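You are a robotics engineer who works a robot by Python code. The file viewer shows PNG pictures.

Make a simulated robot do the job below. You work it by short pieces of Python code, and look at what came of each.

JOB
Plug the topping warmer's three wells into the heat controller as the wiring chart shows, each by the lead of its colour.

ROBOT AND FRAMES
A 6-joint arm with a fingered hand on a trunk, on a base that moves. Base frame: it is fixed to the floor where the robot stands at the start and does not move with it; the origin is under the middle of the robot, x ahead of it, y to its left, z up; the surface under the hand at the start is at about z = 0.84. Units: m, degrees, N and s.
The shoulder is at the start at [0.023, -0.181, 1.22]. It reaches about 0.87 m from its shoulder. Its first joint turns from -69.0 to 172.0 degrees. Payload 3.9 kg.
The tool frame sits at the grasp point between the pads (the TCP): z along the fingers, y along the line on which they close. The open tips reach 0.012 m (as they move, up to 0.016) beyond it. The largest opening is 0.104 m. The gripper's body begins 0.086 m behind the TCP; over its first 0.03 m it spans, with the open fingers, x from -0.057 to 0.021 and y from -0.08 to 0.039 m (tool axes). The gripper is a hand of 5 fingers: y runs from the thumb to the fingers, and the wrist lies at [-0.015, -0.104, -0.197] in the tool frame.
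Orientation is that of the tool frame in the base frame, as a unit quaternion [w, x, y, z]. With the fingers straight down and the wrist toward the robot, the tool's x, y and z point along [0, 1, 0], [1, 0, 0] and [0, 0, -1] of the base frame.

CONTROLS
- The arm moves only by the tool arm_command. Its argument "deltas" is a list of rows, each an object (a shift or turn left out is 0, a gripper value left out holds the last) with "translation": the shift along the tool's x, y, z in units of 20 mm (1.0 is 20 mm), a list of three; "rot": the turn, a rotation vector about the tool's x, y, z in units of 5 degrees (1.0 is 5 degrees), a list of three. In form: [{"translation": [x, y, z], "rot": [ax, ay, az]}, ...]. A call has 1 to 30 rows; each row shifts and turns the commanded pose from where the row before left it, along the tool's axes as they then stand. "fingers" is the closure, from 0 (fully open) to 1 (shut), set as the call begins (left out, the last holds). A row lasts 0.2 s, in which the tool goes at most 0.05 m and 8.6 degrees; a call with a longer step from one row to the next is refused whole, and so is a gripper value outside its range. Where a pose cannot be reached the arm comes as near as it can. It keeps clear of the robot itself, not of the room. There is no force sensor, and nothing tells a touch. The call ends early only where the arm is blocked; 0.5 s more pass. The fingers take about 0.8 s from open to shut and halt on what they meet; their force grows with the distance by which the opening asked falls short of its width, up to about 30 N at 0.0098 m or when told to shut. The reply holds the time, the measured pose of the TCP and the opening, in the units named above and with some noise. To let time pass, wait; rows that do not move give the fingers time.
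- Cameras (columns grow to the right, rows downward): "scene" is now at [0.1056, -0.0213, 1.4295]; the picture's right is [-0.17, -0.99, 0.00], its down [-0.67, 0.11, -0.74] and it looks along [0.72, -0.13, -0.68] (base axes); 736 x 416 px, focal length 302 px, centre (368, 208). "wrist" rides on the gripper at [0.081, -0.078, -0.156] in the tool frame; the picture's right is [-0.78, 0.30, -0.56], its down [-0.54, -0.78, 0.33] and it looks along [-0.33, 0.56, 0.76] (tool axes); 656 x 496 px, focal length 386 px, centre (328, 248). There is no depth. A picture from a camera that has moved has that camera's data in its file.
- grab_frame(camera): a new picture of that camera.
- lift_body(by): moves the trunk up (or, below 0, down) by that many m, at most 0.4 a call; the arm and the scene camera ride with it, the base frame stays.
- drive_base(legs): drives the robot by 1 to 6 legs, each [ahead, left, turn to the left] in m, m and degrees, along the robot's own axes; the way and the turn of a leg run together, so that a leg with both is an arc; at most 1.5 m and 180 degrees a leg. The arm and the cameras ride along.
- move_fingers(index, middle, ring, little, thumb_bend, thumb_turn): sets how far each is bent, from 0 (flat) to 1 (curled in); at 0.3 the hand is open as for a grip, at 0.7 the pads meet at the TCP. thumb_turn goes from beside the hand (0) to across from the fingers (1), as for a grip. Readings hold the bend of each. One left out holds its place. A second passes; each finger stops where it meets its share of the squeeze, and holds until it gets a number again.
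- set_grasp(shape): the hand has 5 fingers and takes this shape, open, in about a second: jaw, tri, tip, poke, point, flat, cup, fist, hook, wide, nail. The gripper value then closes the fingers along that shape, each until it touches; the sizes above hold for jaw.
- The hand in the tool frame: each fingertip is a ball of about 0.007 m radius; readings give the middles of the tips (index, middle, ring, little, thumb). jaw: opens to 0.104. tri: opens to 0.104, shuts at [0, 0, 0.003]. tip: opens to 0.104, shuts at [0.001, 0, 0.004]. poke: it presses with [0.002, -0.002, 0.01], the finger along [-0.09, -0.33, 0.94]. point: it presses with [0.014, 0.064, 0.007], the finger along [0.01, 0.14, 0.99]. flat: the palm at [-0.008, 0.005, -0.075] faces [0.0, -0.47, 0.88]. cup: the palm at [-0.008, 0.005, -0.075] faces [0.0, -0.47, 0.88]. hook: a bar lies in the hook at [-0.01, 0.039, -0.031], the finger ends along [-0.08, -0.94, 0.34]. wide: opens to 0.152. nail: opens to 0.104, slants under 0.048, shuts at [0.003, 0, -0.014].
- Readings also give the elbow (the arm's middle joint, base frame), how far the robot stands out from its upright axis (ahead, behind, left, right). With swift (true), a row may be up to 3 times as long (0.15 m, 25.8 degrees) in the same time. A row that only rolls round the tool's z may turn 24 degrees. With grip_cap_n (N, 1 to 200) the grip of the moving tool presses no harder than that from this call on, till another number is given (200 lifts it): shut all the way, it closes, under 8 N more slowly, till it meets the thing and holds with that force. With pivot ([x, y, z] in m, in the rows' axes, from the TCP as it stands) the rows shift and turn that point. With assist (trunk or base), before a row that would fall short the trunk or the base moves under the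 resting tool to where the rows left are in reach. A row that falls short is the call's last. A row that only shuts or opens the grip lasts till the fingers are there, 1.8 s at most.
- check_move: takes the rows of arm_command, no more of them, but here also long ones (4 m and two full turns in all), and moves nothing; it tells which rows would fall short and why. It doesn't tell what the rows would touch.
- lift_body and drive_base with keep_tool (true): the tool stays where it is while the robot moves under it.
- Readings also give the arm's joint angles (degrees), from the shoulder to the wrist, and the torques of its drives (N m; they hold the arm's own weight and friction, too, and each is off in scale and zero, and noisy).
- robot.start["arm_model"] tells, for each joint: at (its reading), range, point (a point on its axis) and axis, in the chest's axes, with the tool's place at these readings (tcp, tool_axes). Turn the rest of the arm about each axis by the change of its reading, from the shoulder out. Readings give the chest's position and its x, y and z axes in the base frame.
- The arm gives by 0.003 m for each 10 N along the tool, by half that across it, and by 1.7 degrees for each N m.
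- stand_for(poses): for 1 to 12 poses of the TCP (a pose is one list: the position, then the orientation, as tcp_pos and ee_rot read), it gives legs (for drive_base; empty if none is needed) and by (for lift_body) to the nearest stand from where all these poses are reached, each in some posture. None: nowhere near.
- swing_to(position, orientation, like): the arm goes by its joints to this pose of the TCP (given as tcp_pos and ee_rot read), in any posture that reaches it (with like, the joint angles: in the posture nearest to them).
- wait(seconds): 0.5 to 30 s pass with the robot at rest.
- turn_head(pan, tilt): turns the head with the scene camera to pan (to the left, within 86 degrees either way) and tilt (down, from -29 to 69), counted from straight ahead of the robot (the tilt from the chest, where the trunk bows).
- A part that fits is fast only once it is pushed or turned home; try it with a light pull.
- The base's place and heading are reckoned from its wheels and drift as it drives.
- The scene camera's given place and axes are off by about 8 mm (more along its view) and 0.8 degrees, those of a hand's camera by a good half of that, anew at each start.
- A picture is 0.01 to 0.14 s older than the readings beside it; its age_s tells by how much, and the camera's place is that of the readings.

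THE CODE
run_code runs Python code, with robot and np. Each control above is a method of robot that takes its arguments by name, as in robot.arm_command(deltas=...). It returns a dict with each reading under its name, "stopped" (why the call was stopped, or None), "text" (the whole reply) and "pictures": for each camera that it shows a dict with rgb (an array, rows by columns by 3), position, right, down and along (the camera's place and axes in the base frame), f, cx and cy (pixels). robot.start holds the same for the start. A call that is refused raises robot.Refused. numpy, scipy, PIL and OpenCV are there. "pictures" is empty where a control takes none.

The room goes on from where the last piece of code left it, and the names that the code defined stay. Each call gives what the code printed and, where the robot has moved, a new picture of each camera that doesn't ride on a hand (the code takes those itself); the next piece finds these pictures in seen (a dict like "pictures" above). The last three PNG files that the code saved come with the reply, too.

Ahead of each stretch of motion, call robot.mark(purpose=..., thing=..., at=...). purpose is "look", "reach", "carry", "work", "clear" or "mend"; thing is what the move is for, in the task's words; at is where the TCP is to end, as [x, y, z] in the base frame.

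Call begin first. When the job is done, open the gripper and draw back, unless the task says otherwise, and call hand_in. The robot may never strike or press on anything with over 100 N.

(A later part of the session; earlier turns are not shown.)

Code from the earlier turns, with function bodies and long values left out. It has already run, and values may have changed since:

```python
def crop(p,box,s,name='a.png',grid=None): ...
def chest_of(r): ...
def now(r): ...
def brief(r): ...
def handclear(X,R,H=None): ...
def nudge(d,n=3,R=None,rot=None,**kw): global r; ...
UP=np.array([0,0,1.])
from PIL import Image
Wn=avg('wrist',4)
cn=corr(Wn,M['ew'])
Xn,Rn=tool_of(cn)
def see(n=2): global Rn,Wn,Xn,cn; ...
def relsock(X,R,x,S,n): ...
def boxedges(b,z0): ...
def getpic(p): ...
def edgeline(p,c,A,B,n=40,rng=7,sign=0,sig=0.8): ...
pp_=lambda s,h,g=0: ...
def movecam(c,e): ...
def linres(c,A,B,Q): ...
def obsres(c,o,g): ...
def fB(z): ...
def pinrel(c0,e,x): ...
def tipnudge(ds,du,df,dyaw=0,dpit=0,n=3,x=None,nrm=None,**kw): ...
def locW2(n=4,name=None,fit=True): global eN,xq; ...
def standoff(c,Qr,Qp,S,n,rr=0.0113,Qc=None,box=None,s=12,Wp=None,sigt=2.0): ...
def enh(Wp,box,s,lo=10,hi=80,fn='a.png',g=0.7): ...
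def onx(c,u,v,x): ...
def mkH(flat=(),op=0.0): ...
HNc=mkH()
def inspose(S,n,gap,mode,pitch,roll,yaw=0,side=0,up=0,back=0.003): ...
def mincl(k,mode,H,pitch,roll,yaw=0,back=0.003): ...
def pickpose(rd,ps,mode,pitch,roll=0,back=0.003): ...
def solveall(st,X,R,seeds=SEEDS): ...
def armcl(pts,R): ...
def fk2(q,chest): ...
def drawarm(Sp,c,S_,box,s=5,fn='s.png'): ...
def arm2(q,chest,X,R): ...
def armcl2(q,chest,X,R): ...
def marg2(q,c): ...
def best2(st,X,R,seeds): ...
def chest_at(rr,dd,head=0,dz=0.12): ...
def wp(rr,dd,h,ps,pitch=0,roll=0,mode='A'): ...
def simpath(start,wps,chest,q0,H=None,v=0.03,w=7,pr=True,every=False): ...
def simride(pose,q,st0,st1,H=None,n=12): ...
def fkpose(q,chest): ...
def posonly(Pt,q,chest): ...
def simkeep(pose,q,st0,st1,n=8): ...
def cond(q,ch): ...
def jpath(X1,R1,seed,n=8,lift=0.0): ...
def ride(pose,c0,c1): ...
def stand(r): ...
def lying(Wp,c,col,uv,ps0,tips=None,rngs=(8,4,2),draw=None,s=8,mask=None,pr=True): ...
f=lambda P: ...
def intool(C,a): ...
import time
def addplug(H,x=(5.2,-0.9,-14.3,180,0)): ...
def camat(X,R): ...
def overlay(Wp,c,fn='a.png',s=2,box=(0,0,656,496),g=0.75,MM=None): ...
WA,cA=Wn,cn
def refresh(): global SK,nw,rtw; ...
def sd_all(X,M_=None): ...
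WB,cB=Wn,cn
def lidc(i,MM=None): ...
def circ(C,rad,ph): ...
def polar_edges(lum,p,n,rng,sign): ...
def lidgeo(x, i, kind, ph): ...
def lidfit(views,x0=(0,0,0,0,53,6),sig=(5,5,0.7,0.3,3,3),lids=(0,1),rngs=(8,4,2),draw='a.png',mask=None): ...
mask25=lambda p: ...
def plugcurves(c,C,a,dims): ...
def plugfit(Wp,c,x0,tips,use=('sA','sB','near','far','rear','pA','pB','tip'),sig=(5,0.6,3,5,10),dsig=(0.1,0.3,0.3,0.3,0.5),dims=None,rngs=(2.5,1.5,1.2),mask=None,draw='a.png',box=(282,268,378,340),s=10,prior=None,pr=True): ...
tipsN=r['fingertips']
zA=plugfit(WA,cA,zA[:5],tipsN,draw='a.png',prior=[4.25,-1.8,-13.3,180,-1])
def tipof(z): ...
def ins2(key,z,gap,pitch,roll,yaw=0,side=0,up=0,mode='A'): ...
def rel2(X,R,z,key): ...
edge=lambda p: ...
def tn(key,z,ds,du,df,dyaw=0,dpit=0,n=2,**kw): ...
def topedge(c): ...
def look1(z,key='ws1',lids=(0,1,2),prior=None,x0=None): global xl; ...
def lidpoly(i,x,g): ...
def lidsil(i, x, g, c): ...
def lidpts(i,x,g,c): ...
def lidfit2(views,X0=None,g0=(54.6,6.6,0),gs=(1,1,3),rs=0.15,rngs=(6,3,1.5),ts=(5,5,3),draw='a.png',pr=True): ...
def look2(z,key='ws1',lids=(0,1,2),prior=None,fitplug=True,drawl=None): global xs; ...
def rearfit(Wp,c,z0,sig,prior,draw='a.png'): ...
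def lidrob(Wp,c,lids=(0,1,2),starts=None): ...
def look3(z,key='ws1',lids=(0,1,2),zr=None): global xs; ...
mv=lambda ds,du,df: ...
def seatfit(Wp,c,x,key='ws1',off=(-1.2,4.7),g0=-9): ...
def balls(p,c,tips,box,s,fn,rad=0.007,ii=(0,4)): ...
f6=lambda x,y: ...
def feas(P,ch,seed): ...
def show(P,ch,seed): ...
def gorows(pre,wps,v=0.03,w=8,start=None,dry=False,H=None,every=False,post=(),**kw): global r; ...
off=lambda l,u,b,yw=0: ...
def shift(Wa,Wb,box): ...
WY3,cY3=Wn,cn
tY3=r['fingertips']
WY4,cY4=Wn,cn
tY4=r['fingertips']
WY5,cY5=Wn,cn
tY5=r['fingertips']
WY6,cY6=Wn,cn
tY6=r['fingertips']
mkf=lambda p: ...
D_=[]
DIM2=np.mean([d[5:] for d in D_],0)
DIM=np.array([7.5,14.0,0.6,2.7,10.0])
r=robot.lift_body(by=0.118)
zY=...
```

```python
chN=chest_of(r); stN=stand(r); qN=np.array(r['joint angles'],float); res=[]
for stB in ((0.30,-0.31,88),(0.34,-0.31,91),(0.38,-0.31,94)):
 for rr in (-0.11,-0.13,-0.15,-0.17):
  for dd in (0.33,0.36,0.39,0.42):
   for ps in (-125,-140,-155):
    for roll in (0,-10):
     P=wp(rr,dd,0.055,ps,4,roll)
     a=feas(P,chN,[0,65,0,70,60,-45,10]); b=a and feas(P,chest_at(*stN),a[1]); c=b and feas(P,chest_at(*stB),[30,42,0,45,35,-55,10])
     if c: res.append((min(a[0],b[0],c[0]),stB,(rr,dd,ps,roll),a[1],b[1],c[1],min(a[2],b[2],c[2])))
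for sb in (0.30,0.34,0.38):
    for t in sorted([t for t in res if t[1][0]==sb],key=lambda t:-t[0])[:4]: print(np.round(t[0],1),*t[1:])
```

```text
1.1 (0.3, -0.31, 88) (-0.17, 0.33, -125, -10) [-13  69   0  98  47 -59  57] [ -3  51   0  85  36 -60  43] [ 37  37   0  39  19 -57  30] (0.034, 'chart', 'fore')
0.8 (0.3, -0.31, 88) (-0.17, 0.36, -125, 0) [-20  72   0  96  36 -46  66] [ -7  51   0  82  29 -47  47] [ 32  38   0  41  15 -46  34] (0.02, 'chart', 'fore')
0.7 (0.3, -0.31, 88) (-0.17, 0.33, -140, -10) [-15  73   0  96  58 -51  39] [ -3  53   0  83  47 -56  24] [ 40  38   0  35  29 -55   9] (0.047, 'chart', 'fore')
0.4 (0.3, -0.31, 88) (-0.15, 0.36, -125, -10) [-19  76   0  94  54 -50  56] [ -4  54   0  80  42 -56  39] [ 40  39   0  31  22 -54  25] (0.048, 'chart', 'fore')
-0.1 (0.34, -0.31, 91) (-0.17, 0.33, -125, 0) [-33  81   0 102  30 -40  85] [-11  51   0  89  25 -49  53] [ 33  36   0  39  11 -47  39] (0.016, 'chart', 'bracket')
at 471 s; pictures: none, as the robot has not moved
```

```python
res=[]; chT=chest_at(*stN)
for rr,dd in ((-0.12,0.47),(-0.13,0.45),(-0.14,0.43),(-0.15,0.42),(-0.12,0.45)):
    P=wp(rr,dd,0.055,-140,6,0); a=feas(P,chN,qN); b=a and feas(P,chT,a[1]); print((rr,dd),a,b)
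for stB in ((0.34,-0.31,91),(0.38,-0.31,94),(0.42,-0.31,97)):
 for rr in (-0.08,-0.10,-0.12,-0.14):
  for dd in (0.30,0.33,0.36):
   for ps in (-125,-140,-155,-170):
    for roll in (0,-10,-18):
     P=wp(rr,dd,0.06,ps,4,roll)
     b=feas(P,chT,[-10,60,0,85,45,-50,30]); c=b and feas(P,chest_at(*stB),[30,42,0,45,35,-55,10])
     if c: res.append((min(b[0],c[0]),stB,(rr,dd,ps,roll),b[1],c[1],min(b[2],c[2]),min((v[1],k,v[0]) for k,v in handclear(*P,HNc).items())))
for sb in (0.34,0.38,0.42):
    for t in sorted([t for t in res if t[1][0]==sb],key=lambda t:-t[0])[:3]: print(np.round(t[0],1),*t[1:])
zY2=np.r_[zY[:5],DIM]; res=[]
for sr in (0.42,0.46,0.5,0.54,0.58):
  for sd_ in (-0.31,-0.36):
   for hd in (97,103,109,115):
    ch=chest_at(sr,sd_,hd)
    for roll in (-20,-12,-4):
        a=feas(ins2('cs0',zY2,0.004,4,roll,yaw=-3),ch,[-15,55,0,105,60,-100,-140]); b=a and feas(ins2('cs0',zY2,-0.012,6,roll,yaw=-3),ch,a[1])
        if b: res.append((min(a[0],b[0]),(sr,sd_,hd),roll,a[1],min(a[2],b[2])))
for t in sorted(res,key=lambda t:-t[0])[:10]: print(np.round(t[0],1),*t[1:])
```

```text
(-0.12, 0.47) (np.float64(1.1264525994162924), array([  1,  69,   0,  63,  78, -43,  -1]), (0.077, 'warmer', 'j7')) (np.float64(1.7161638425309298), array([ 21,  55,   0,  39,  71, -45, -23]), (0.077, 'warmer', 'j7'))
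(-0.13, 0.45) (np.float64(0.86703803466267), array([ -7,  71,   0,  71,  76, -39,   8]), (0.078, 'warmer', 'j7')) (np.float64(2.3801428454536775), array([ 10,  56,   0,  52,  69, -43, -10]), (0.078, 'warmer', 'j7'))
(-0.14, 0.43) (np.float64(0.634876110394724), array([-13,  74,   0,  77,  73, -36,  17]), (0.082, 'warmer', 'j7')) (np.float64(2.3318889481800062), array([  4,  57,   0,  61,  65, -41,  -1]), (0.082, 'warmer', 'j7'))
(-0.15, 0.42) (np.float64(0.7373707955597822), array([-12,  73,   0,  79,  69, -37,  20]), (0.087, 'warmer', 'j7')) (np.float64(2.406425625046233), array([  3,  56,   0,  63,  62, -41,   3]), (0.082, 'chart', 'fore'))
(-0.12, 0.45) (np.float64(0.5464445952423048), array([-12,  75,   0,  72,  80, -35,   8]), (0.074, 'warmer', 'j7')) (np.float64(2.2357620331032506), array([  7,  58,   0,  54,  71, -42, -10]), (0.074, 'warmer', 'j7'))
2.0 (0.34, -0.31, 91) (-0.14, 0.36, -125, 0) [-17  59   0  87  31 -42  55] [ 29  41   0  42  18 -47  37] (0.034, 'chart', 'fore') (51, 'thumb', 'table')
1.9 (0.34, -0.31, 91) (-0.14, 0.33, -125, -10) [-14  59   0  90  41 -54  50] [ 34  40   0  41  22 -58  32] (0.041, 'chart', 'fore') (51, 'index', 'table')
1.8 (0.34, -0.31, 91) (-0.14, 0.36, -140, 0) [-18  62   0  85  48 -34  32] [ 30  44   0  40  34 -44  12] (0.054, 'chart', 'fore') (51, 'thumb', 'table')
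1.6 (0.38, -0.31, 94) (-0.14, 0.3, -125, -10) [-19  60   0  96  38 -54  57] [ 36  39   0  38  18 -58  36] (0.034, 'chart', 'bracket') (43, 'camera', 'chart')
1.6 (0.38, -0.31, 94) (-0.14, 0.33, -140, 0) [-25  64   0  91  40 -33  44] [ 31  42   0  40  29 -45  18] (0.042, 'chart', 'fore') (45, 'camera', 'chart')
1.5 (0.38, -0.31, 94) (-0.12, 0.36, -125, 0) [-25  64   0  89  30 -37  63] [ 31  42   0  37  18 -45  36] (0.039, 'chart', 'fore') (51, 'thumb', 'table')
1.2 (0.42, -0.31, 97) (-0.14, 0.3, -140, 0) [-30  65   0  97  31 -33  55] [ 33  41   0  37  25 -44  21] (0.024, 'chart', 'bracket') (19, 'camera', 'chart')
1.0 (0.42, -0.31, 97) (-0.12, 0.33, -125, 0) [-31  65   0  94  24 -38  73] [ 34  41   0  34  14 -45  40] (0.022, 'chart', 'bracket') (43, 'camera', 'chart')
1.0 (0.42, -0.31, 97) (-0.12, 0.33, -140, 0) [-34  70   0  92  36 -25  55] [ 34  44   0  33  30 -42  15] (0.048, 'chart', 'fore') (46, 'camera', 'chart')
1.8 (0.5, -0.36, 103) -20 [ -26   56    0  118   56  -97 -142] (0.074, 'ctrl', 'j7')
1.7 (0.58, -0.36, 109) -20 [ -18   56    0  106   59  -98 -145] (0.074, 'ctrl', 'j7')
1.4 (0.46, -0.36, 103) -12 [ -29   58    0  119   62 -100 -140] (0.07, 'ctrl', 'j7')
1.4 (0.58, -0.31, 115) -20 [ -29   64    0  114   66  -87 -132] (0.074, 'ctrl', 'j7')
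1.3 (0.54, -0.31, 109) -20 [ -22   51    0  118   55 -101 -137] (0.074, 'ctrl', 'j7')
1.2 (0.58, -0.36, 115) -12 [ -27   68    0  104   75  -91 -142] (0.07, 'ctrl', 'j7')
1.2 (0.54, -0.36, 109) -12 [ -21   58    0  108   65 -102 -143] (0.07, 'ctrl', 'j7')
1.2 (0.54, -0.31, 115) -12 [ -32   66    0  116   72  -90 -131] (0.07, 'ctrl', 'j7')
1.2 (0.5, -0.31, 115) -4 [ -34   67    0  116   78  -93 -131] (0.068, 'ctrl', 'j7')
1.1 (0.5, -0.31, 109) -20 [ -35   60    0  125   58  -90 -129] (0.074, 'ctrl', 'j7')
at 471 s; pictures: none, as the robot has not moved
```

```python
res=[]; t0=time.time()
HOs=[]
for rr in (-0.07,-0.09,-0.11,-0.13):
  for dd in (0.29,0.31,0.33,0.35):
   for ps in (-110,-125,-140,-155):
    for roll in (0,-10,-18):
     P=wp(rr,dd,0.065,ps,4,roll); b=feas(P,chT,[-25,65,0,92,40,-40,55]); h=min((v[1],k,v[0]) for k,v in handclear(*P,HNc).items())
     if b and b[0]>0.6 and h[0]>20: HOs.append((P,(rr,dd,ps,roll),b,h))
print(len(HOs))
for st in ((0.43,-0.31,98),(0.46,-0.31,101),(0.44,-0.34,99),(0.47,-0.34,102),(0.42,-0.34,97),(0.49,-0.31,105)):
    ch=chest_at(*st); bi=max([(feas(ins2('cs0',zY2,0.004,4,roll,yaw=-3),ch,[-25,55,0,118,60,-100,-140]) or (-9,),roll) for roll in (-24,-20,-16,-12)],key=lambda t:t[0][0])
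    o=[]
    for P,k,b,h in HOs:
        c=feas(P,ch,[33,42,0,38,25,-50,25])
        if c: o.append((min(b[0],c[0]),k,b[1],c[1],min(b[2],c[2]),h))
    print(st,'ins',bi); print('    ',max(o,key=lambda t:t[0]) if o else None)
print(time.time()-t0)
```

```text
78
(0.43, -0.31, 98) ins ((np.float64(0.2933511609463458), array([ -29,   36,    0,  130,   35, -108, -146]), (0.082, 'ctrl', 'j7')), -24)
     (np.float64(0.9427043430747559), (-0.13, 0.31, -140, 0), array([-35,  71,   0,  96,  30, -27,  62]), array([ 34,  43,   0,  36,  27, -44,  20]), (0.036, 'chart', 'bracket'), (31, 'camera', 'chart'))
(0.46, -0.31, 101) ins ((np.float64(0.7252058340901572), array([ -28,   41,    0,  128,   40, -105, -142]), (0.082, 'ctrl', 'j7')), -24)
     None
(0.44, -0.34, 99) ins ((np.float64(0.972770393217725), array([ -30,   49,    0,  126,   48, -102, -141]), (0.081, 'ctrl', 'j7')), -20)
     None
(0.47, -0.34, 102) ins ((np.float64(1.2459769010513653), array([ -29,   53,    0,  124,   52,  -99, -139]), (0.081, 'ctrl', 'j7')), -20)
     None
(0.42, -0.34, 97) ins ((np.float64(0.8079621277765782), array([ -31,   46,    0,  128,   45, -104, -143]), (0.081, 'ctrl', 'j7')), -20)
     (np.float64(-0.06282448549144562), (-0.11, 0.29, -110, -10), array([-32,  69,   0, 103,  32, -54,  87]), array([ 46,  40,   0,  21,  10, -54,  49]), (0.019, 'chart', 'bracket'), (46, 'camera', 'chart'))
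(0.49, -0.31, 105) ins ((np.float64(1.009801984175698), array([ -30,   49,    0,  126,   48,  -98, -136]), (0.082, 'ctrl', 'j7')), -24)
     None
6.403680324554443
at 471 s; pictures: none, as the robot has not moved
```

```python
P1=wp(-0.13,0.452,0.055,-140,6,0); HO1=wp(-0.14,0.35,0.06,-136,4,-2); stB=(0.355,-0.31,92)
robot.mark(purpose='carry',thing='yellow lead (100 F plug)',at=[float(x) for x in HO1[0]])
gorows([],[P1],v=0.02,start=(Xn,Rn))
r=robot.lift_body(by=0.075,keep_tool=True); brief(r)
gorows([],[HO1],v=0.022)
print(feas(HO1,chest_at(*stB),[30,42,0,45,35,-55,10]))
see(3); zY=plugfit(Wn,cn,zY[:5],r['fingertips'],dims=DIM,dsig=[0.005]*5,sig=(9,9,9,5,10),rngs=(3,1.5,1.2),draw=None); crop(Wn,(0,0,656,496),1.5,'b.png')
```

```text
n 6 err 142.7 arm (0.068, 'chart', 'elbow', 0) hand (40, 'thumb', 'table', 0) 
 qmin [ 47.  56.   0.   2.  46. -56. -52.] qmax [ 78.  60.   0.  15.  68. -51. -41.] dq 16.0
{'stopped': None, 'time_s': 473.3, 'tcp_pos': [0.4545, -0.2936, 0.883], 'ee_rot': [0.025, 0.886, -0.461, 0.047], 'opening': 0.008, 'bend': [0.74, 1.0, 1.0, 1.0, 0.5, 1.0], 'joint angles': [-10.3, 73.4, 0.0, 73.4, 76.4, -36.8, 11.0], 'joint torques': [5.14, 18.81, 0.07, 0.95, -0.83, 0.79, 0.02], 'chest position': [1.248, -0.2757, 1.2668]}
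!! ["joints allow a turn about the tool's z of: [110.0, -30.0]"]
 err mm [ 5.6 -0.3 -1. ] deg [-0.12 -0.01  0.09]
{'stopped': None, 'time_s': 475.3, 'tcp_pos': [0.4555, -0.2941, 0.8828], 'ee_rot': [0.025, 0.886, -0.46, 0.047], 'opening': 0.0079, 'bend': [0.74, 1.0, 1.0, 1.0, 0.5, 1.0], 'joint angles': [5.2, 57.3, 0.0, 58.5, 67.6, -41.3, -4.4], 'joint torques': [5.89, 18.13, 0.2, 2.43, -0.79, 0.7, 0.05], 'chest position': [1.2503, -0.2713, 1.3404]}
n 7 err 0.0 arm (0.066, 'chart', 'bracket', 7) hand (45, 'thumb', 'table', 0) 
 qmin [-19.  57.   0.  57.  42. -42.  -6.] qmax [  6.  62.   0.  88.  68. -38.  41.] dq 9.0
{'stopped': None, 'time_s': 477.9, 'tcp_pos': [0.5452, -0.3282, 0.8888], 'ee_rot': [0.005, 0.868, -0.496, 0.037], 'opening': 0.0081, 'bend': [0.74, 1.0, 1.0, 1.0, 0.5, 1.0], 'joint angles': [-19.9, 62.2, 0.0, 89.3, 40.3, -38.5, 43.6], 'joint torques': [4.63, 14.56, 0.22, 1.77, -0.96, 0.5, -0.01], 'chest position': [1.2521, -0.2706, 1.3419]}
!! ["joints allow a turn about the tool's z of: [130.0, -70.0]"]
 err mm [ 0.1  0.6 -0.3] deg [-0.17  0.36 -0.37]
(np.float64(1.508756919657649), array([ 34,  42,   0,  37,  28, -46,  18]), (0.05, 'chart', 'fore'))
x [  3.83   0.57 -11.93 181.29   6.67] dims [ 7.5 14.   0.6  2.7 10. ] sd [0.18 0.2  0.34 0.28 0.49] rms 0.34 tip [27.7  0.  -9.1]
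at 478 s; pictures: scene, b.png
```

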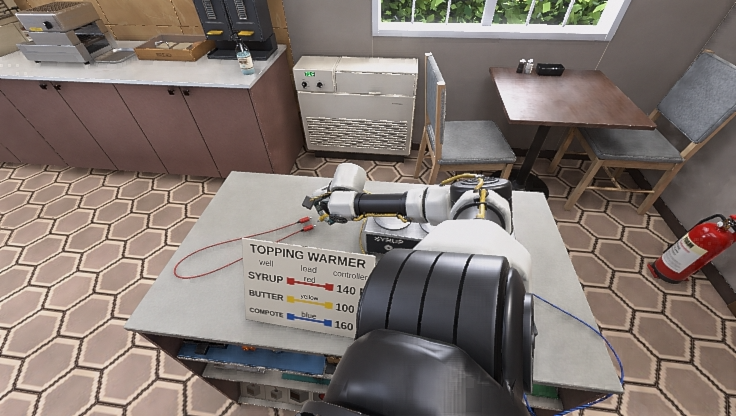

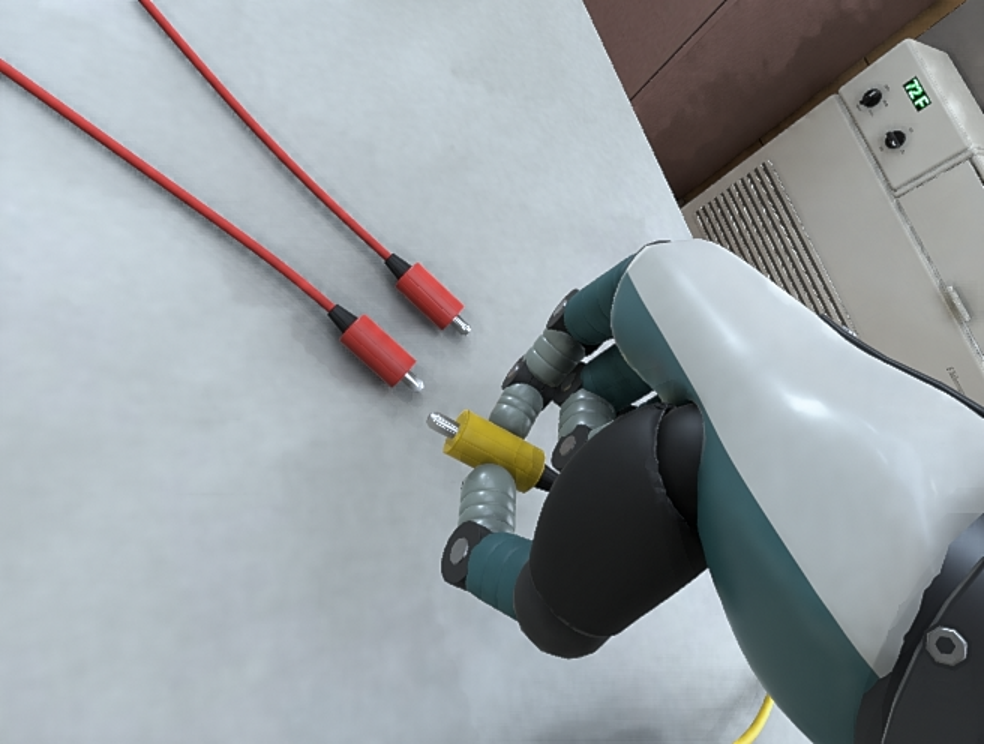

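```python
import inspect
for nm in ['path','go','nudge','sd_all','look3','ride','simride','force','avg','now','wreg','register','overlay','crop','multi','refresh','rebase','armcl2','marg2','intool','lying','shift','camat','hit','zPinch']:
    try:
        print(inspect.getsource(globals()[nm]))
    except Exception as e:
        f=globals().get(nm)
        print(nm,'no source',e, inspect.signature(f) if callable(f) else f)
S_=robot.grab_frame(camera='scene'); W_=robot.grab_frame(camera='wrist')
print(type(S_), S_.keys())
```

```text
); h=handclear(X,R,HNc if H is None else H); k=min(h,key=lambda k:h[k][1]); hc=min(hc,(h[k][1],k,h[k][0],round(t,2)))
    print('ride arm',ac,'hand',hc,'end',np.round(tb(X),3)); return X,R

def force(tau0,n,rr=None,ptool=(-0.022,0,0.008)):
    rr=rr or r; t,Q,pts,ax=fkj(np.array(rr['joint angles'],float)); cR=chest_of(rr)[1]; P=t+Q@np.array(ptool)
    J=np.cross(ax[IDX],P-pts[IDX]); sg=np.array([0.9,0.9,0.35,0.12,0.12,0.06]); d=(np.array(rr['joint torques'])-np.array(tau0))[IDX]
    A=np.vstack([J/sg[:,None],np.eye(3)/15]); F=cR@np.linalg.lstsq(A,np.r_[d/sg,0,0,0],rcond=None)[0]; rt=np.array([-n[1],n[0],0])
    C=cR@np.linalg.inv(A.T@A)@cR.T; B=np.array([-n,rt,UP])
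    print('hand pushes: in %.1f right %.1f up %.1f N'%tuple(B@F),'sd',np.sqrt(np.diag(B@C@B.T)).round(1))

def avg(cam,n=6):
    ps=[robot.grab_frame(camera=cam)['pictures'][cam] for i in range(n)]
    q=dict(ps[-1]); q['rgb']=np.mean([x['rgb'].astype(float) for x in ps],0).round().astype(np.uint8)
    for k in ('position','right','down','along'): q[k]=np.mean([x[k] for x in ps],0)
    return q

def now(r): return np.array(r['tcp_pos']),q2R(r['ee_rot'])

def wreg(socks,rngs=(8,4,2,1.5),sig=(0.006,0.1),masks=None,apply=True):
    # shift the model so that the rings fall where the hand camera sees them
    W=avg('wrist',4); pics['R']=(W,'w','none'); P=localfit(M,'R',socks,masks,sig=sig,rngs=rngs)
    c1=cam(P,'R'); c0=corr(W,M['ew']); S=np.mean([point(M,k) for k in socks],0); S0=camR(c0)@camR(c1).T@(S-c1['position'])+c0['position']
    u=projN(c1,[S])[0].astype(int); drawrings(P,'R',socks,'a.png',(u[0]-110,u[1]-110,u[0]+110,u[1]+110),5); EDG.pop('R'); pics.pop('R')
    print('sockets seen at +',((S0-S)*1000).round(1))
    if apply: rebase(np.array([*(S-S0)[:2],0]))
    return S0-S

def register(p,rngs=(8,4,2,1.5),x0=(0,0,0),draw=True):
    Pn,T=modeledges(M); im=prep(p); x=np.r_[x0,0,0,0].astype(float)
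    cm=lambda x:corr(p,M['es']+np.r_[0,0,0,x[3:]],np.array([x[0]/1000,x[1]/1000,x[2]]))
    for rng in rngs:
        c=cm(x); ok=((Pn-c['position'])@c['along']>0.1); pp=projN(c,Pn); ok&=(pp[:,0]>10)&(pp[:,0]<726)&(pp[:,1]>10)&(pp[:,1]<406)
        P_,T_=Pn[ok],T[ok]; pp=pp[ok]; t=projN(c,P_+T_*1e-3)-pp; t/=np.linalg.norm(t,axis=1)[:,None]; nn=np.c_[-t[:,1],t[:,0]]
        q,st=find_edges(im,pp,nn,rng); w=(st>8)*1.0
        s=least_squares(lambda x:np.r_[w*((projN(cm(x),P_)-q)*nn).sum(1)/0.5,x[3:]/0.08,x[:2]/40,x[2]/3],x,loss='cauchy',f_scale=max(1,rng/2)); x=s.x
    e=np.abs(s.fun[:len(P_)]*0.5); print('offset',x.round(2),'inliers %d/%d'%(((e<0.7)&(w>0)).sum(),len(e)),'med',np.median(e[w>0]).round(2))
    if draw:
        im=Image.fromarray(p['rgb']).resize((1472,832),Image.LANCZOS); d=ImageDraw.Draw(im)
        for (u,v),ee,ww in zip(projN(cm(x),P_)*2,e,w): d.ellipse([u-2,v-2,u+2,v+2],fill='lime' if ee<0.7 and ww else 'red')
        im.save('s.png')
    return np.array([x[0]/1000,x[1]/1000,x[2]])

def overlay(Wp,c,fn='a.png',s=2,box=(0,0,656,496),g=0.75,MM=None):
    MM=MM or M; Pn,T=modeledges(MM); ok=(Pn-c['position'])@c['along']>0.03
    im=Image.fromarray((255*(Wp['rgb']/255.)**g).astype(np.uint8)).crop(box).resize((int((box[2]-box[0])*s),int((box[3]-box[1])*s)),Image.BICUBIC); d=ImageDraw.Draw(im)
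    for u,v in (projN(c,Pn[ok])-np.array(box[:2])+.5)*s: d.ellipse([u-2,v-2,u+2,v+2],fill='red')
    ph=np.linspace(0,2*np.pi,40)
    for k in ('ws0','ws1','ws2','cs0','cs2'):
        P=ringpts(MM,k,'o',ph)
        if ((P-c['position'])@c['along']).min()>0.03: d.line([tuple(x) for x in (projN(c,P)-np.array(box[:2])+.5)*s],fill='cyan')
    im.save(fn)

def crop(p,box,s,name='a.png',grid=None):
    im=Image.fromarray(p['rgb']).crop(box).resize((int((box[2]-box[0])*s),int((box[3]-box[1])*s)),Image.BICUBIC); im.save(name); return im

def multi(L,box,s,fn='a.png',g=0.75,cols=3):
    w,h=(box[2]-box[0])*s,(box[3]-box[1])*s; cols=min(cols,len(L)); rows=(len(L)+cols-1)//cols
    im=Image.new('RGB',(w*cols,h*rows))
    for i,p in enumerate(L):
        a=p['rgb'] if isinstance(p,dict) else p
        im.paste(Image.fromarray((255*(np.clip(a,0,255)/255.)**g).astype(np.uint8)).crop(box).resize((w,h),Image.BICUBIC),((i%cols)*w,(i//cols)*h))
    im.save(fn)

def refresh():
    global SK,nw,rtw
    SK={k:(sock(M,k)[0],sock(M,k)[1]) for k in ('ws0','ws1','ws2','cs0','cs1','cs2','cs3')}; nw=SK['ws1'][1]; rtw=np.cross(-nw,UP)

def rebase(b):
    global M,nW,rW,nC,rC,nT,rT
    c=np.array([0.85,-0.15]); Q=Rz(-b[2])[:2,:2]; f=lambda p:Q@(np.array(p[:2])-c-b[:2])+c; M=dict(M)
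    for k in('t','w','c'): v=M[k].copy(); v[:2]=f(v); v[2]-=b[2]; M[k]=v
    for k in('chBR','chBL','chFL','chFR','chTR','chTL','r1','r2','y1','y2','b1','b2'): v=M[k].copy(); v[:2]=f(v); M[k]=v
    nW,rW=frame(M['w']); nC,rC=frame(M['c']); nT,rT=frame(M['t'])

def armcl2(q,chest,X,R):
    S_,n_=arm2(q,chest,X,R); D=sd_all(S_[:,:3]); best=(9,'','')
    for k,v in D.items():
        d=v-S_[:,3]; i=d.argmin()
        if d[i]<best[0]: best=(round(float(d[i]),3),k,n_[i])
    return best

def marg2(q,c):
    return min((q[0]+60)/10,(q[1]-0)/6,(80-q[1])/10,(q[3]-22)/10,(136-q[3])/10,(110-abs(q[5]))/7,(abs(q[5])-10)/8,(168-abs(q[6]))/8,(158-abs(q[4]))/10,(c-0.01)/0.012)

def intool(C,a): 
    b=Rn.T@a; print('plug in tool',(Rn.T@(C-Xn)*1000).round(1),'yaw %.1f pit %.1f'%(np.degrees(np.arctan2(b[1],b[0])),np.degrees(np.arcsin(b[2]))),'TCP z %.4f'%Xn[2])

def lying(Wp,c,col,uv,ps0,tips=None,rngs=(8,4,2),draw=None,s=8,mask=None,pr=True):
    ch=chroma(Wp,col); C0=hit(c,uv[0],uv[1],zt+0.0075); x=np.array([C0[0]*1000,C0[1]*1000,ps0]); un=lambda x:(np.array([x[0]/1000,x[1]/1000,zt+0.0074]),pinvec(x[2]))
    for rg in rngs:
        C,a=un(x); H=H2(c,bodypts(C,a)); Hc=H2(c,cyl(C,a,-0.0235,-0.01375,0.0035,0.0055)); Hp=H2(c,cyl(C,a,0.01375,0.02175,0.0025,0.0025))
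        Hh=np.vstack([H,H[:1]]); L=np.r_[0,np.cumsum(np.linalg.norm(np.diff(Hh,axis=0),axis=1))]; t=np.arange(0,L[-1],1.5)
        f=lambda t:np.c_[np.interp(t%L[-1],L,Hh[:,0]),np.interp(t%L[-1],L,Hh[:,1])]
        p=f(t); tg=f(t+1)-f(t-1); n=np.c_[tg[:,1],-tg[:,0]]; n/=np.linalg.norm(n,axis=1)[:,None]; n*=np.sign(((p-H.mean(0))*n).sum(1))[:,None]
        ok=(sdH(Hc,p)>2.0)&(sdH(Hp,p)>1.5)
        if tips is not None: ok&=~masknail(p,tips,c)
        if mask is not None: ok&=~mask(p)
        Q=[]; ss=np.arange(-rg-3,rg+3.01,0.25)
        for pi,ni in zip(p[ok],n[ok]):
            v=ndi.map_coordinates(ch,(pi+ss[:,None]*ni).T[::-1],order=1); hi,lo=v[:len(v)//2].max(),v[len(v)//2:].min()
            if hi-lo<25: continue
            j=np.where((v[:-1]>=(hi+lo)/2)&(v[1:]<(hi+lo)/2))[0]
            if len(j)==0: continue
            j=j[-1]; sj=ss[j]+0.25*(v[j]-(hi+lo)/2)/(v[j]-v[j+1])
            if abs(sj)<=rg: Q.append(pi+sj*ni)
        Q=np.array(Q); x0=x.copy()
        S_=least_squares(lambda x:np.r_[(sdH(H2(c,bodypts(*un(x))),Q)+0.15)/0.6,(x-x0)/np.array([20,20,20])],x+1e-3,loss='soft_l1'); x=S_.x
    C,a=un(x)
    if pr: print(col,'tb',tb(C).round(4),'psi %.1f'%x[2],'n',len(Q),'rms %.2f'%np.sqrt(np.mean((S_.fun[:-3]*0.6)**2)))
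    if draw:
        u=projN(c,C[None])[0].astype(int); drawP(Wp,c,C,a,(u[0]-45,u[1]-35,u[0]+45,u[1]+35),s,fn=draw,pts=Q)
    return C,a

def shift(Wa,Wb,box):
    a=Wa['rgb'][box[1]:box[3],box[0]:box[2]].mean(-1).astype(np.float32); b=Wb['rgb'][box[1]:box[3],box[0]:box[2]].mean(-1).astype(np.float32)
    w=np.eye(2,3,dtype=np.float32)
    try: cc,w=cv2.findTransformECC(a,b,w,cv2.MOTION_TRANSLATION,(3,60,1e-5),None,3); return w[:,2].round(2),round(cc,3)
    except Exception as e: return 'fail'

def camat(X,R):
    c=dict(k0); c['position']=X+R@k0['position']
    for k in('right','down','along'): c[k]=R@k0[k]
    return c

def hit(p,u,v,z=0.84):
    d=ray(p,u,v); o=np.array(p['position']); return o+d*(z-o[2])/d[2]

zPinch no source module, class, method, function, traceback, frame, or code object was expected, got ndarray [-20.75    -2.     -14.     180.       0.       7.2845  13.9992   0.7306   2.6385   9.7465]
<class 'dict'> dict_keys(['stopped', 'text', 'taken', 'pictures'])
at 478 s; pictures: none, as the robot has not moved
```

```python
Image.fromarray(S_['pictures']['scene']['rgb']).resize((1472,832),Image.LANCZOS).save('s.png')
Image.fromarray(W_['pictures']['wrist']['rgb']).resize((1312,992),Image.LANCZOS).save('a.png')
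print(r['text'] if 'text' in r else r.keys())
```

```text
time_s: 477.9
tcp_pos: [0.5452, -0.3282, 0.8888]
ee_rot: [0.005, 0.868, -0.496, 0.037]
opening: 0.0081
shape: nail
bend: [0.74, 1.0, 1.0, 1.0, 0.5, 1.0]
fingertips: [[0.003, 0.0103, -0.0135], [-0.009, -0.0018, -0.059], [-0.0251, -0.0039, -0.0644], [-0.0385, -0.0044, -0.0696], [0.0031, -0.0143, -0.0146]]
joint angles: [-19.9, 62.2, 0.0, 89.3, 40.3, -38.5, 43.6]
joint torques: [4.63, 14.56, 0.22, 1.77, -0.96, 0.5, -0.01]
elbow: [0.8404, -0.0497, 1.1877]
joints allow a turn about the tool's z of: [130.0, -70.0]
trunk travel left (down, up): [-0.447, 0.011]
robot x, y, heading: [1.246, -0.3004, -119.9]
stands out: [0.423, 0.325, 0.284, 0.661]
chest position: [1.2521, -0.2706, 1.3419]
chest axes: [[-0.4991, -0.8666, -0.0005], [0.8666, -0.4991, 0.0043], [-0.004, 0.0018, 1.0]]
head pan, tilt: [-68.0, 45.0]
at 478 s; pictures: s.png, a.png
```

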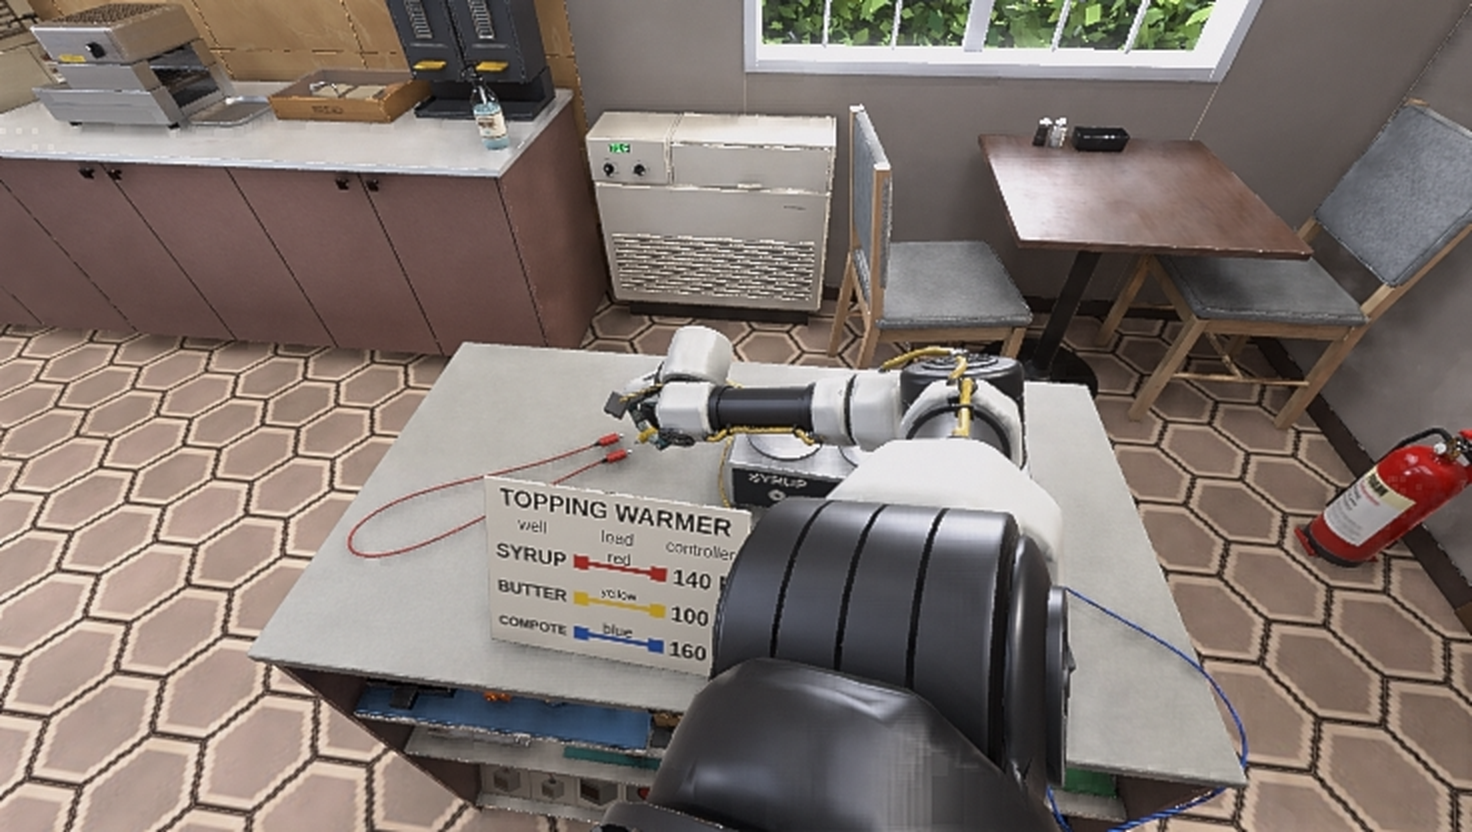

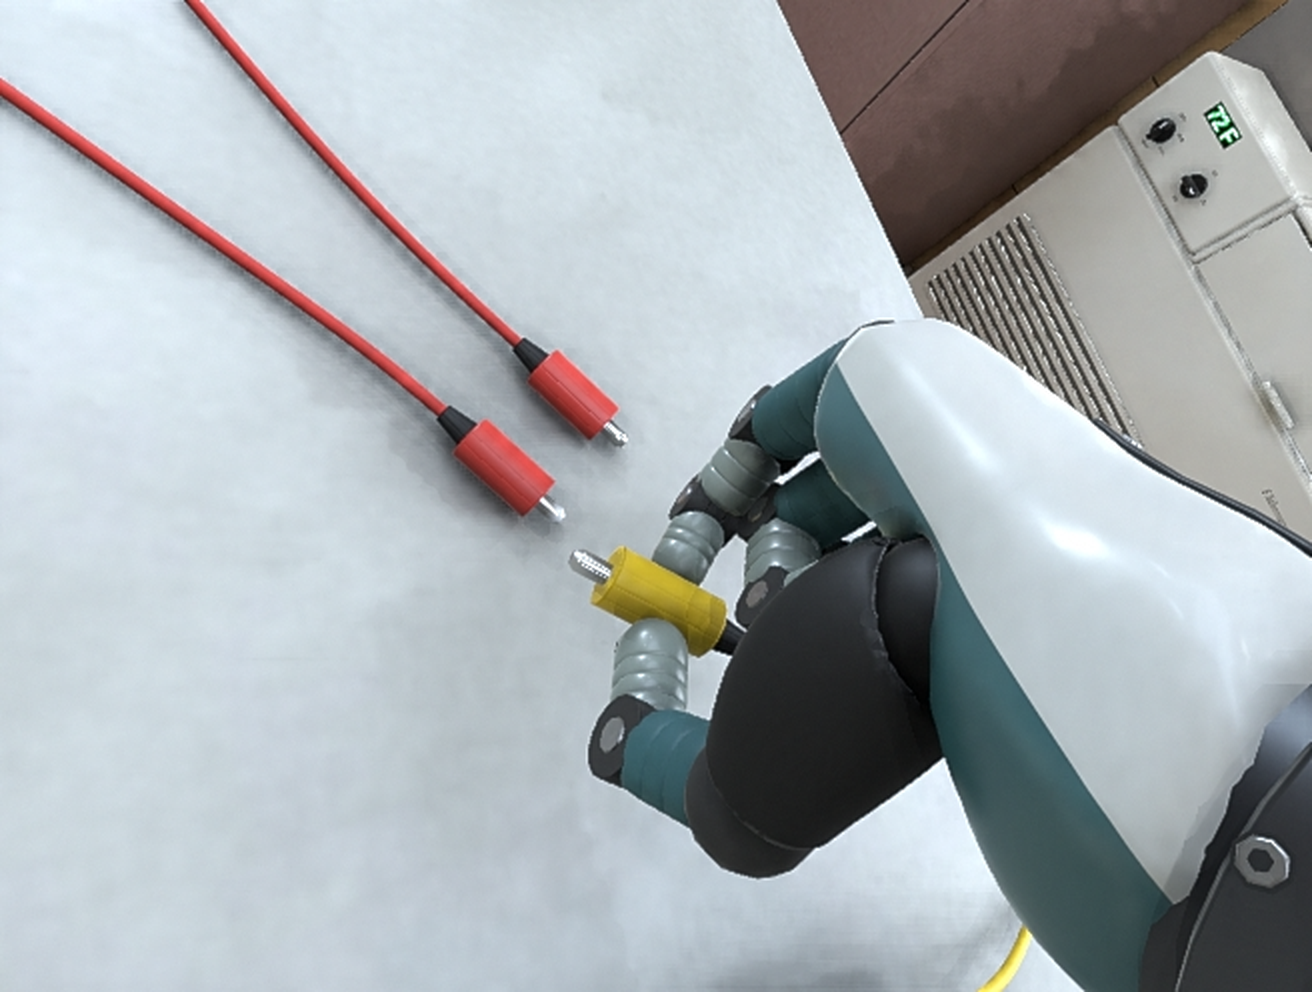

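```python
print(stand(r)); q0=np.array(r['joint angles'])
stB=(0.355,-0.31,92)
P0=now(r)
qB=simkeep(P0,q0,stand(r),stB)
print(zY.round(1))
HPy=addplug(HNc,zY[:5])
rt1=[wp(-0.115,0.305,.07,-170,4,-14),wp(-0.08,0.255,.07,-210,4,-16),wp(-0.02,0.229,.075,-250,4,-15),wp(0.06,0.21,.11,-280,4,-14),wp(0.10,0.13,.115,-300,4,-12)]
Pe,qe=simpath(P0,rt1,chest_at(*stB),qB,H=HPy,every=True)
```

```text
(np.float64(0.071), np.float64(-0.318), np.float64(75.2))
keep arm (0.047, 'chart', 'fore') end [ 33.  42.   0.  38.  28. -46.  19.] 0.0
[  3.8   0.6 -11.9 181.3   6.7   7.5  14.    0.6   2.7  10. ]
0 [-0.138  0.351] 0.047 [ 33  42   0  38  28 -46  19] (0.049, 'chart', 'fore') (51, 'plug', 'table') 0.0
1 [-0.136  0.348] 0.048 [ 32  43   0  39  30 -47  16] (0.052, 'chart', 'fore') (52, 'plug', 'table') 0.0
2 [-0.132  0.341] 0.05 [ 32  43   0  41  34 -50   9] (0.059, 'chart', 'fore') (54, 'plug', 'table') 0.0
3 [-0.127  0.333] 0.053 [ 33  44   0  41  39 -54   1] (0.066, 'chart', 'fore') (57, 'index', 'table') 0.0
4 [-0.122  0.324] 0.055 [ 34  45   0  40  43 -58  -8] (0.071, 'chart', 'fore') (59, 'index', 'table') 0.1
5 [-0.117  0.316] 0.057 [ 37  45   0  38  45 -61 -16] (0.076, 'chart', 'fore') (60, 'index', 'table') 0.1
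6 [-0.112  0.307] 0.057 [ 40  45   0  34  46 -65 -25] (0.081, 'chart', 'fore') (58, 'thumb', 'warmer') 0.0
7 [-0.107  0.299] 0.057 [ 38  45   0  37  48 -68 -30] (0.081, 'chart', 'fore') (52, 'thumb', 'warmer') 0.0
8 [-0.101  0.29 ] 0.057 [ 36  45   0  40  51 -70 -35] (0.081, 'chart', 'fore') (47, 'thumb', 'warmer') 0.0
9 [-0.096  0.281] 0.057 [ 34  46   0  43  53 -73 -40] (0.081, 'chart', 'fore') (42, 'thumb', 'warmer') 0.0
10 [-0.09   0.273] 0.057 [ 33  46   0  46  55 -76 -45] (0.081, 'chart', 'fore') (37, 'thumb', 'warmer') 0.0
11 [-0.084  0.265] 0.057 [ 31  46   0  48  57 -78 -51] (0.081, 'chart', 'fore') (33, 'thumb', 'warmer') 0.0
12 [-0.077  0.258] 0.057 [ 30  47   0  50  58 -81 -56] (0.081, 'chart', 'fore') (30, 'thumb', 'warmer') 0.0
13 [-0.07   0.253] 0.058 [ 28  47   0  52  60 -83 -61] (0.083, 'chart', 'fore') (25, 'thumb', 'warmer') 0.0
14 [-0.062  0.248] 0.058 [ 27  48   0  54  62 -86 -66] (0.086, 'chart', 'fore') (20, 'thumb', 'warmer') 0.0
15 [-0.052  0.244] 0.059 [ 25  48   0  57  65 -88 -71] (0.089, 'chart', 'fore') (16, 'thumb', 'warmer') 0.0
16 [-0.042  0.24 ] 0.06 [ 22  49   0  60  67 -90 -76] (0.092, 'chart', 'fore') (12, 'thumb', 'warmer') 0.0
17 [-0.03   0.236] 0.061 [ 19  51   0  63  69 -92 -81] (0.095, 'chart', 'fore') (11, 'thumb', 'warmer') 0.0
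18 [-0.017  0.232] 0.063 [ 16  52   0  67  72 -94 -85] (0.092, 'chart', 'j7') (14, 'thumb', 'warmer') 0.0
19 [-0.     0.229] 0.07 [ 11  55   0  72  76 -94 -88] (0.092, 'chart', 'j7') (16, 'thumb', 'warmer') 0.0
20 [0.02  0.227] 0.08 [  4  61   0  79  83 -93 -91] (0.093, 'chart', 'j7') (19, 'thumb', 'warmer') 0.1
21 [0.04  0.222] 0.09 [ -3  67   0  85  90 -90 -94] (0.093, 'chart', 'j7') (25, 'thumb', 'warmer') 0.0
22 [0.056 0.214] 0.097 [-11  73   0  90  96 -86 -98] (0.088, 'chart', 'j7') (19, 'palm', 'chart') 0.0
23 [0.068 0.198] 0.099 [ -18   79    0   95  101  -81 -102] (0.076, 'chart', 'j7') (0, 'palm', 'chart') 0.0
24 [0.082 0.171] 0.101 [ -31   92    0  102  111  -68 -106] (0.059, 'chart', 'j7') (-7, 'palm', 'chart') 0.1
25 [0.092 0.145] 0.102 [ -27   86    0  108  103  -74 -103] (0.047, 'chart', 'j7') (11, 'palm', 'chart') 6.5
26 [0.097 0.131] 0.102 [ -26   84    0  111   99  -76 -101] (0.043, 'chart', 'j7') (22, 'little', 'chart') 7.7
n 27 err 7.7 arm (0.043, 'chart', 'j7', 26) hand (-7, 'palm', 'chart', 24) 
 qmin [ -31.   42.    0.   34.   28.  -94. -106.] qmax [ 40.  92.   0. 111. 111. -46.  19.] dq 13.0 end [ -26.   84.    0.  111.   99.  -76. -101.]
at 478 s; pictures: none, as the robot has not moved
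```

```python
import time
t0=time.time()
z=zY
Cs=[(0.5,-0.36,103),(0.52,-0.36,105),(0.55,-0.36,105),(0.55,-0.33,108),(0.6,-0.33,110),(0.5,-0.42,100)]
for st in Cs:
    ch=chest_at(*st); out=[]
    for P in [wp(0.06,0.21,.10,-250,4,-14),wp(0.10,0.17,.11,-250,4,-14),wp(0.11,0.10,.11,-250,4,-14),wp(0.11,0.03,.10,-260,4,-14),wp(0.13,-0.02,.08,-290,4,-16),wp(0.165,-0.025,.06,-330,4,-18),ins2('cs0',z,0.012,4,-20),ins2('cs0',z,-0.010,6,-20)]:
        out.append(show(P,ch,[0,55,0,90,60,-90,-90]))
    print(st); [print('   ',o) for o in out]
print(time.time()-t0)
```

```text
(0.5, -0.36, 103)
    ([27, 59, 0, 41, 72, -93, -95], 0.093)
    ([-17, 80, 0, 73, 110, -70, -81], 0.08)
    x14
    ([-28, 86, 0, 102, 105, -54, -64], 0.071)
    ([-12, 60, 0, 109, 79, -88, -79], 0.118)
    ([-14, 50, 0, 116, 64, -104, -113], 0.114)
    ([-25, 54, 0, 119, 54, -99, -144], 0.087)
    ([-27, 57, 0, 117, 55, -96, -144], 0.077)
(0.52, -0.36, 105)
    x4
    ([-13, 78, 0, 70, 107, -73, -81], 0.08)
    x9
    ([-26, 84, 0, 99, 104, -57, -65], 0.071)
    ([-11, 61, 0, 106, 81, -87, -80], 0.118)
    ([-13, 52, 0, 113, 66, -103, -113], 0.114)
    ([-25, 56, 0, 117, 56, -97, -143], 0.087)
    ([-27, 59, 0, 115, 57, -94, -143], 0.077)
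(0.55, -0.36, 105)
    x16
    ([7, 67, 0, 61, 89, -85, -81], 0.08)
    ([-13, 76, 0, 83, 101, -69, -67], 0.06)
    ([-7, 67, 0, 93, 89, -77, -64], 0.071)
    ([-1, 53, 0, 99, 74, -97, -83], 0.118)
    ([-5, 45, 0, 107, 61, -109, -117], 0.1)
    ([-16, 49, 0, 111, 52, -105, -149], 0.087)
    ([-17, 51, 0, 109, 52, -103, -149], 0.077)
(0.55, -0.33, 108)
    ([32, 58, 0, 34, 68, -92, -96], 0.093)
    ([-15, 79, 0, 71, 109, -69, -77], 0.08)
    x7
    ([-19, 77, 0, 99, 97, -63, -59], 0.071)
    ([-7, 56, 0, 104, 77, -91, -77], 0.118)
    ([-9, 47, 0, 111, 63, -107, -111], 0.105)
    ([-19, 50, 0, 115, 53, -103, -143], 0.087)
    ([-21, 53, 0, 113, 54, -100, -143], 0.077)
(0.6, -0.33, 110)
    x26
    ([11, 66, 0, 57, 87, -85, -80], 0.08)
    ([-8, 73, 0, 79, 98, -71, -65], 0.06)
    ([-2, 64, 0, 88, 86, -79, -62], 0.071)
    ([4, 51, 0, 94, 72, -98, -83], 0.118)
    ([0, 44, 0, 101, 60, -110, -116], 0.095)
    ([-11, 47, 0, 106, 51, -107, -148], 0.087)
    ([-12, 49, 0, 104, 52, -105, -148], 0.077)
(0.5, -0.42, 100)
    x32
    ([19, 62, 0, 49, 80, -93, -93], 0.08)
    ([-10, 75, 0, 78, 101, -74, -76], 0.06)
    ([-11, 72, 0, 91, 95, -75, -72], 0.071)
    ([-7, 59, 0, 100, 80, -92, -89], 0.118)
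    ([-12, 54, 0, 109, 67, -102, -121], 0.114)
    ([-25, 60, 0, 112, 58, -94, -151], 0.087)
    ([-26, 62, 0, 109, 58, -92, -152], 0.077)
0.2412886619567871
at 478 s; pictures: none, as the robot has not moved
```

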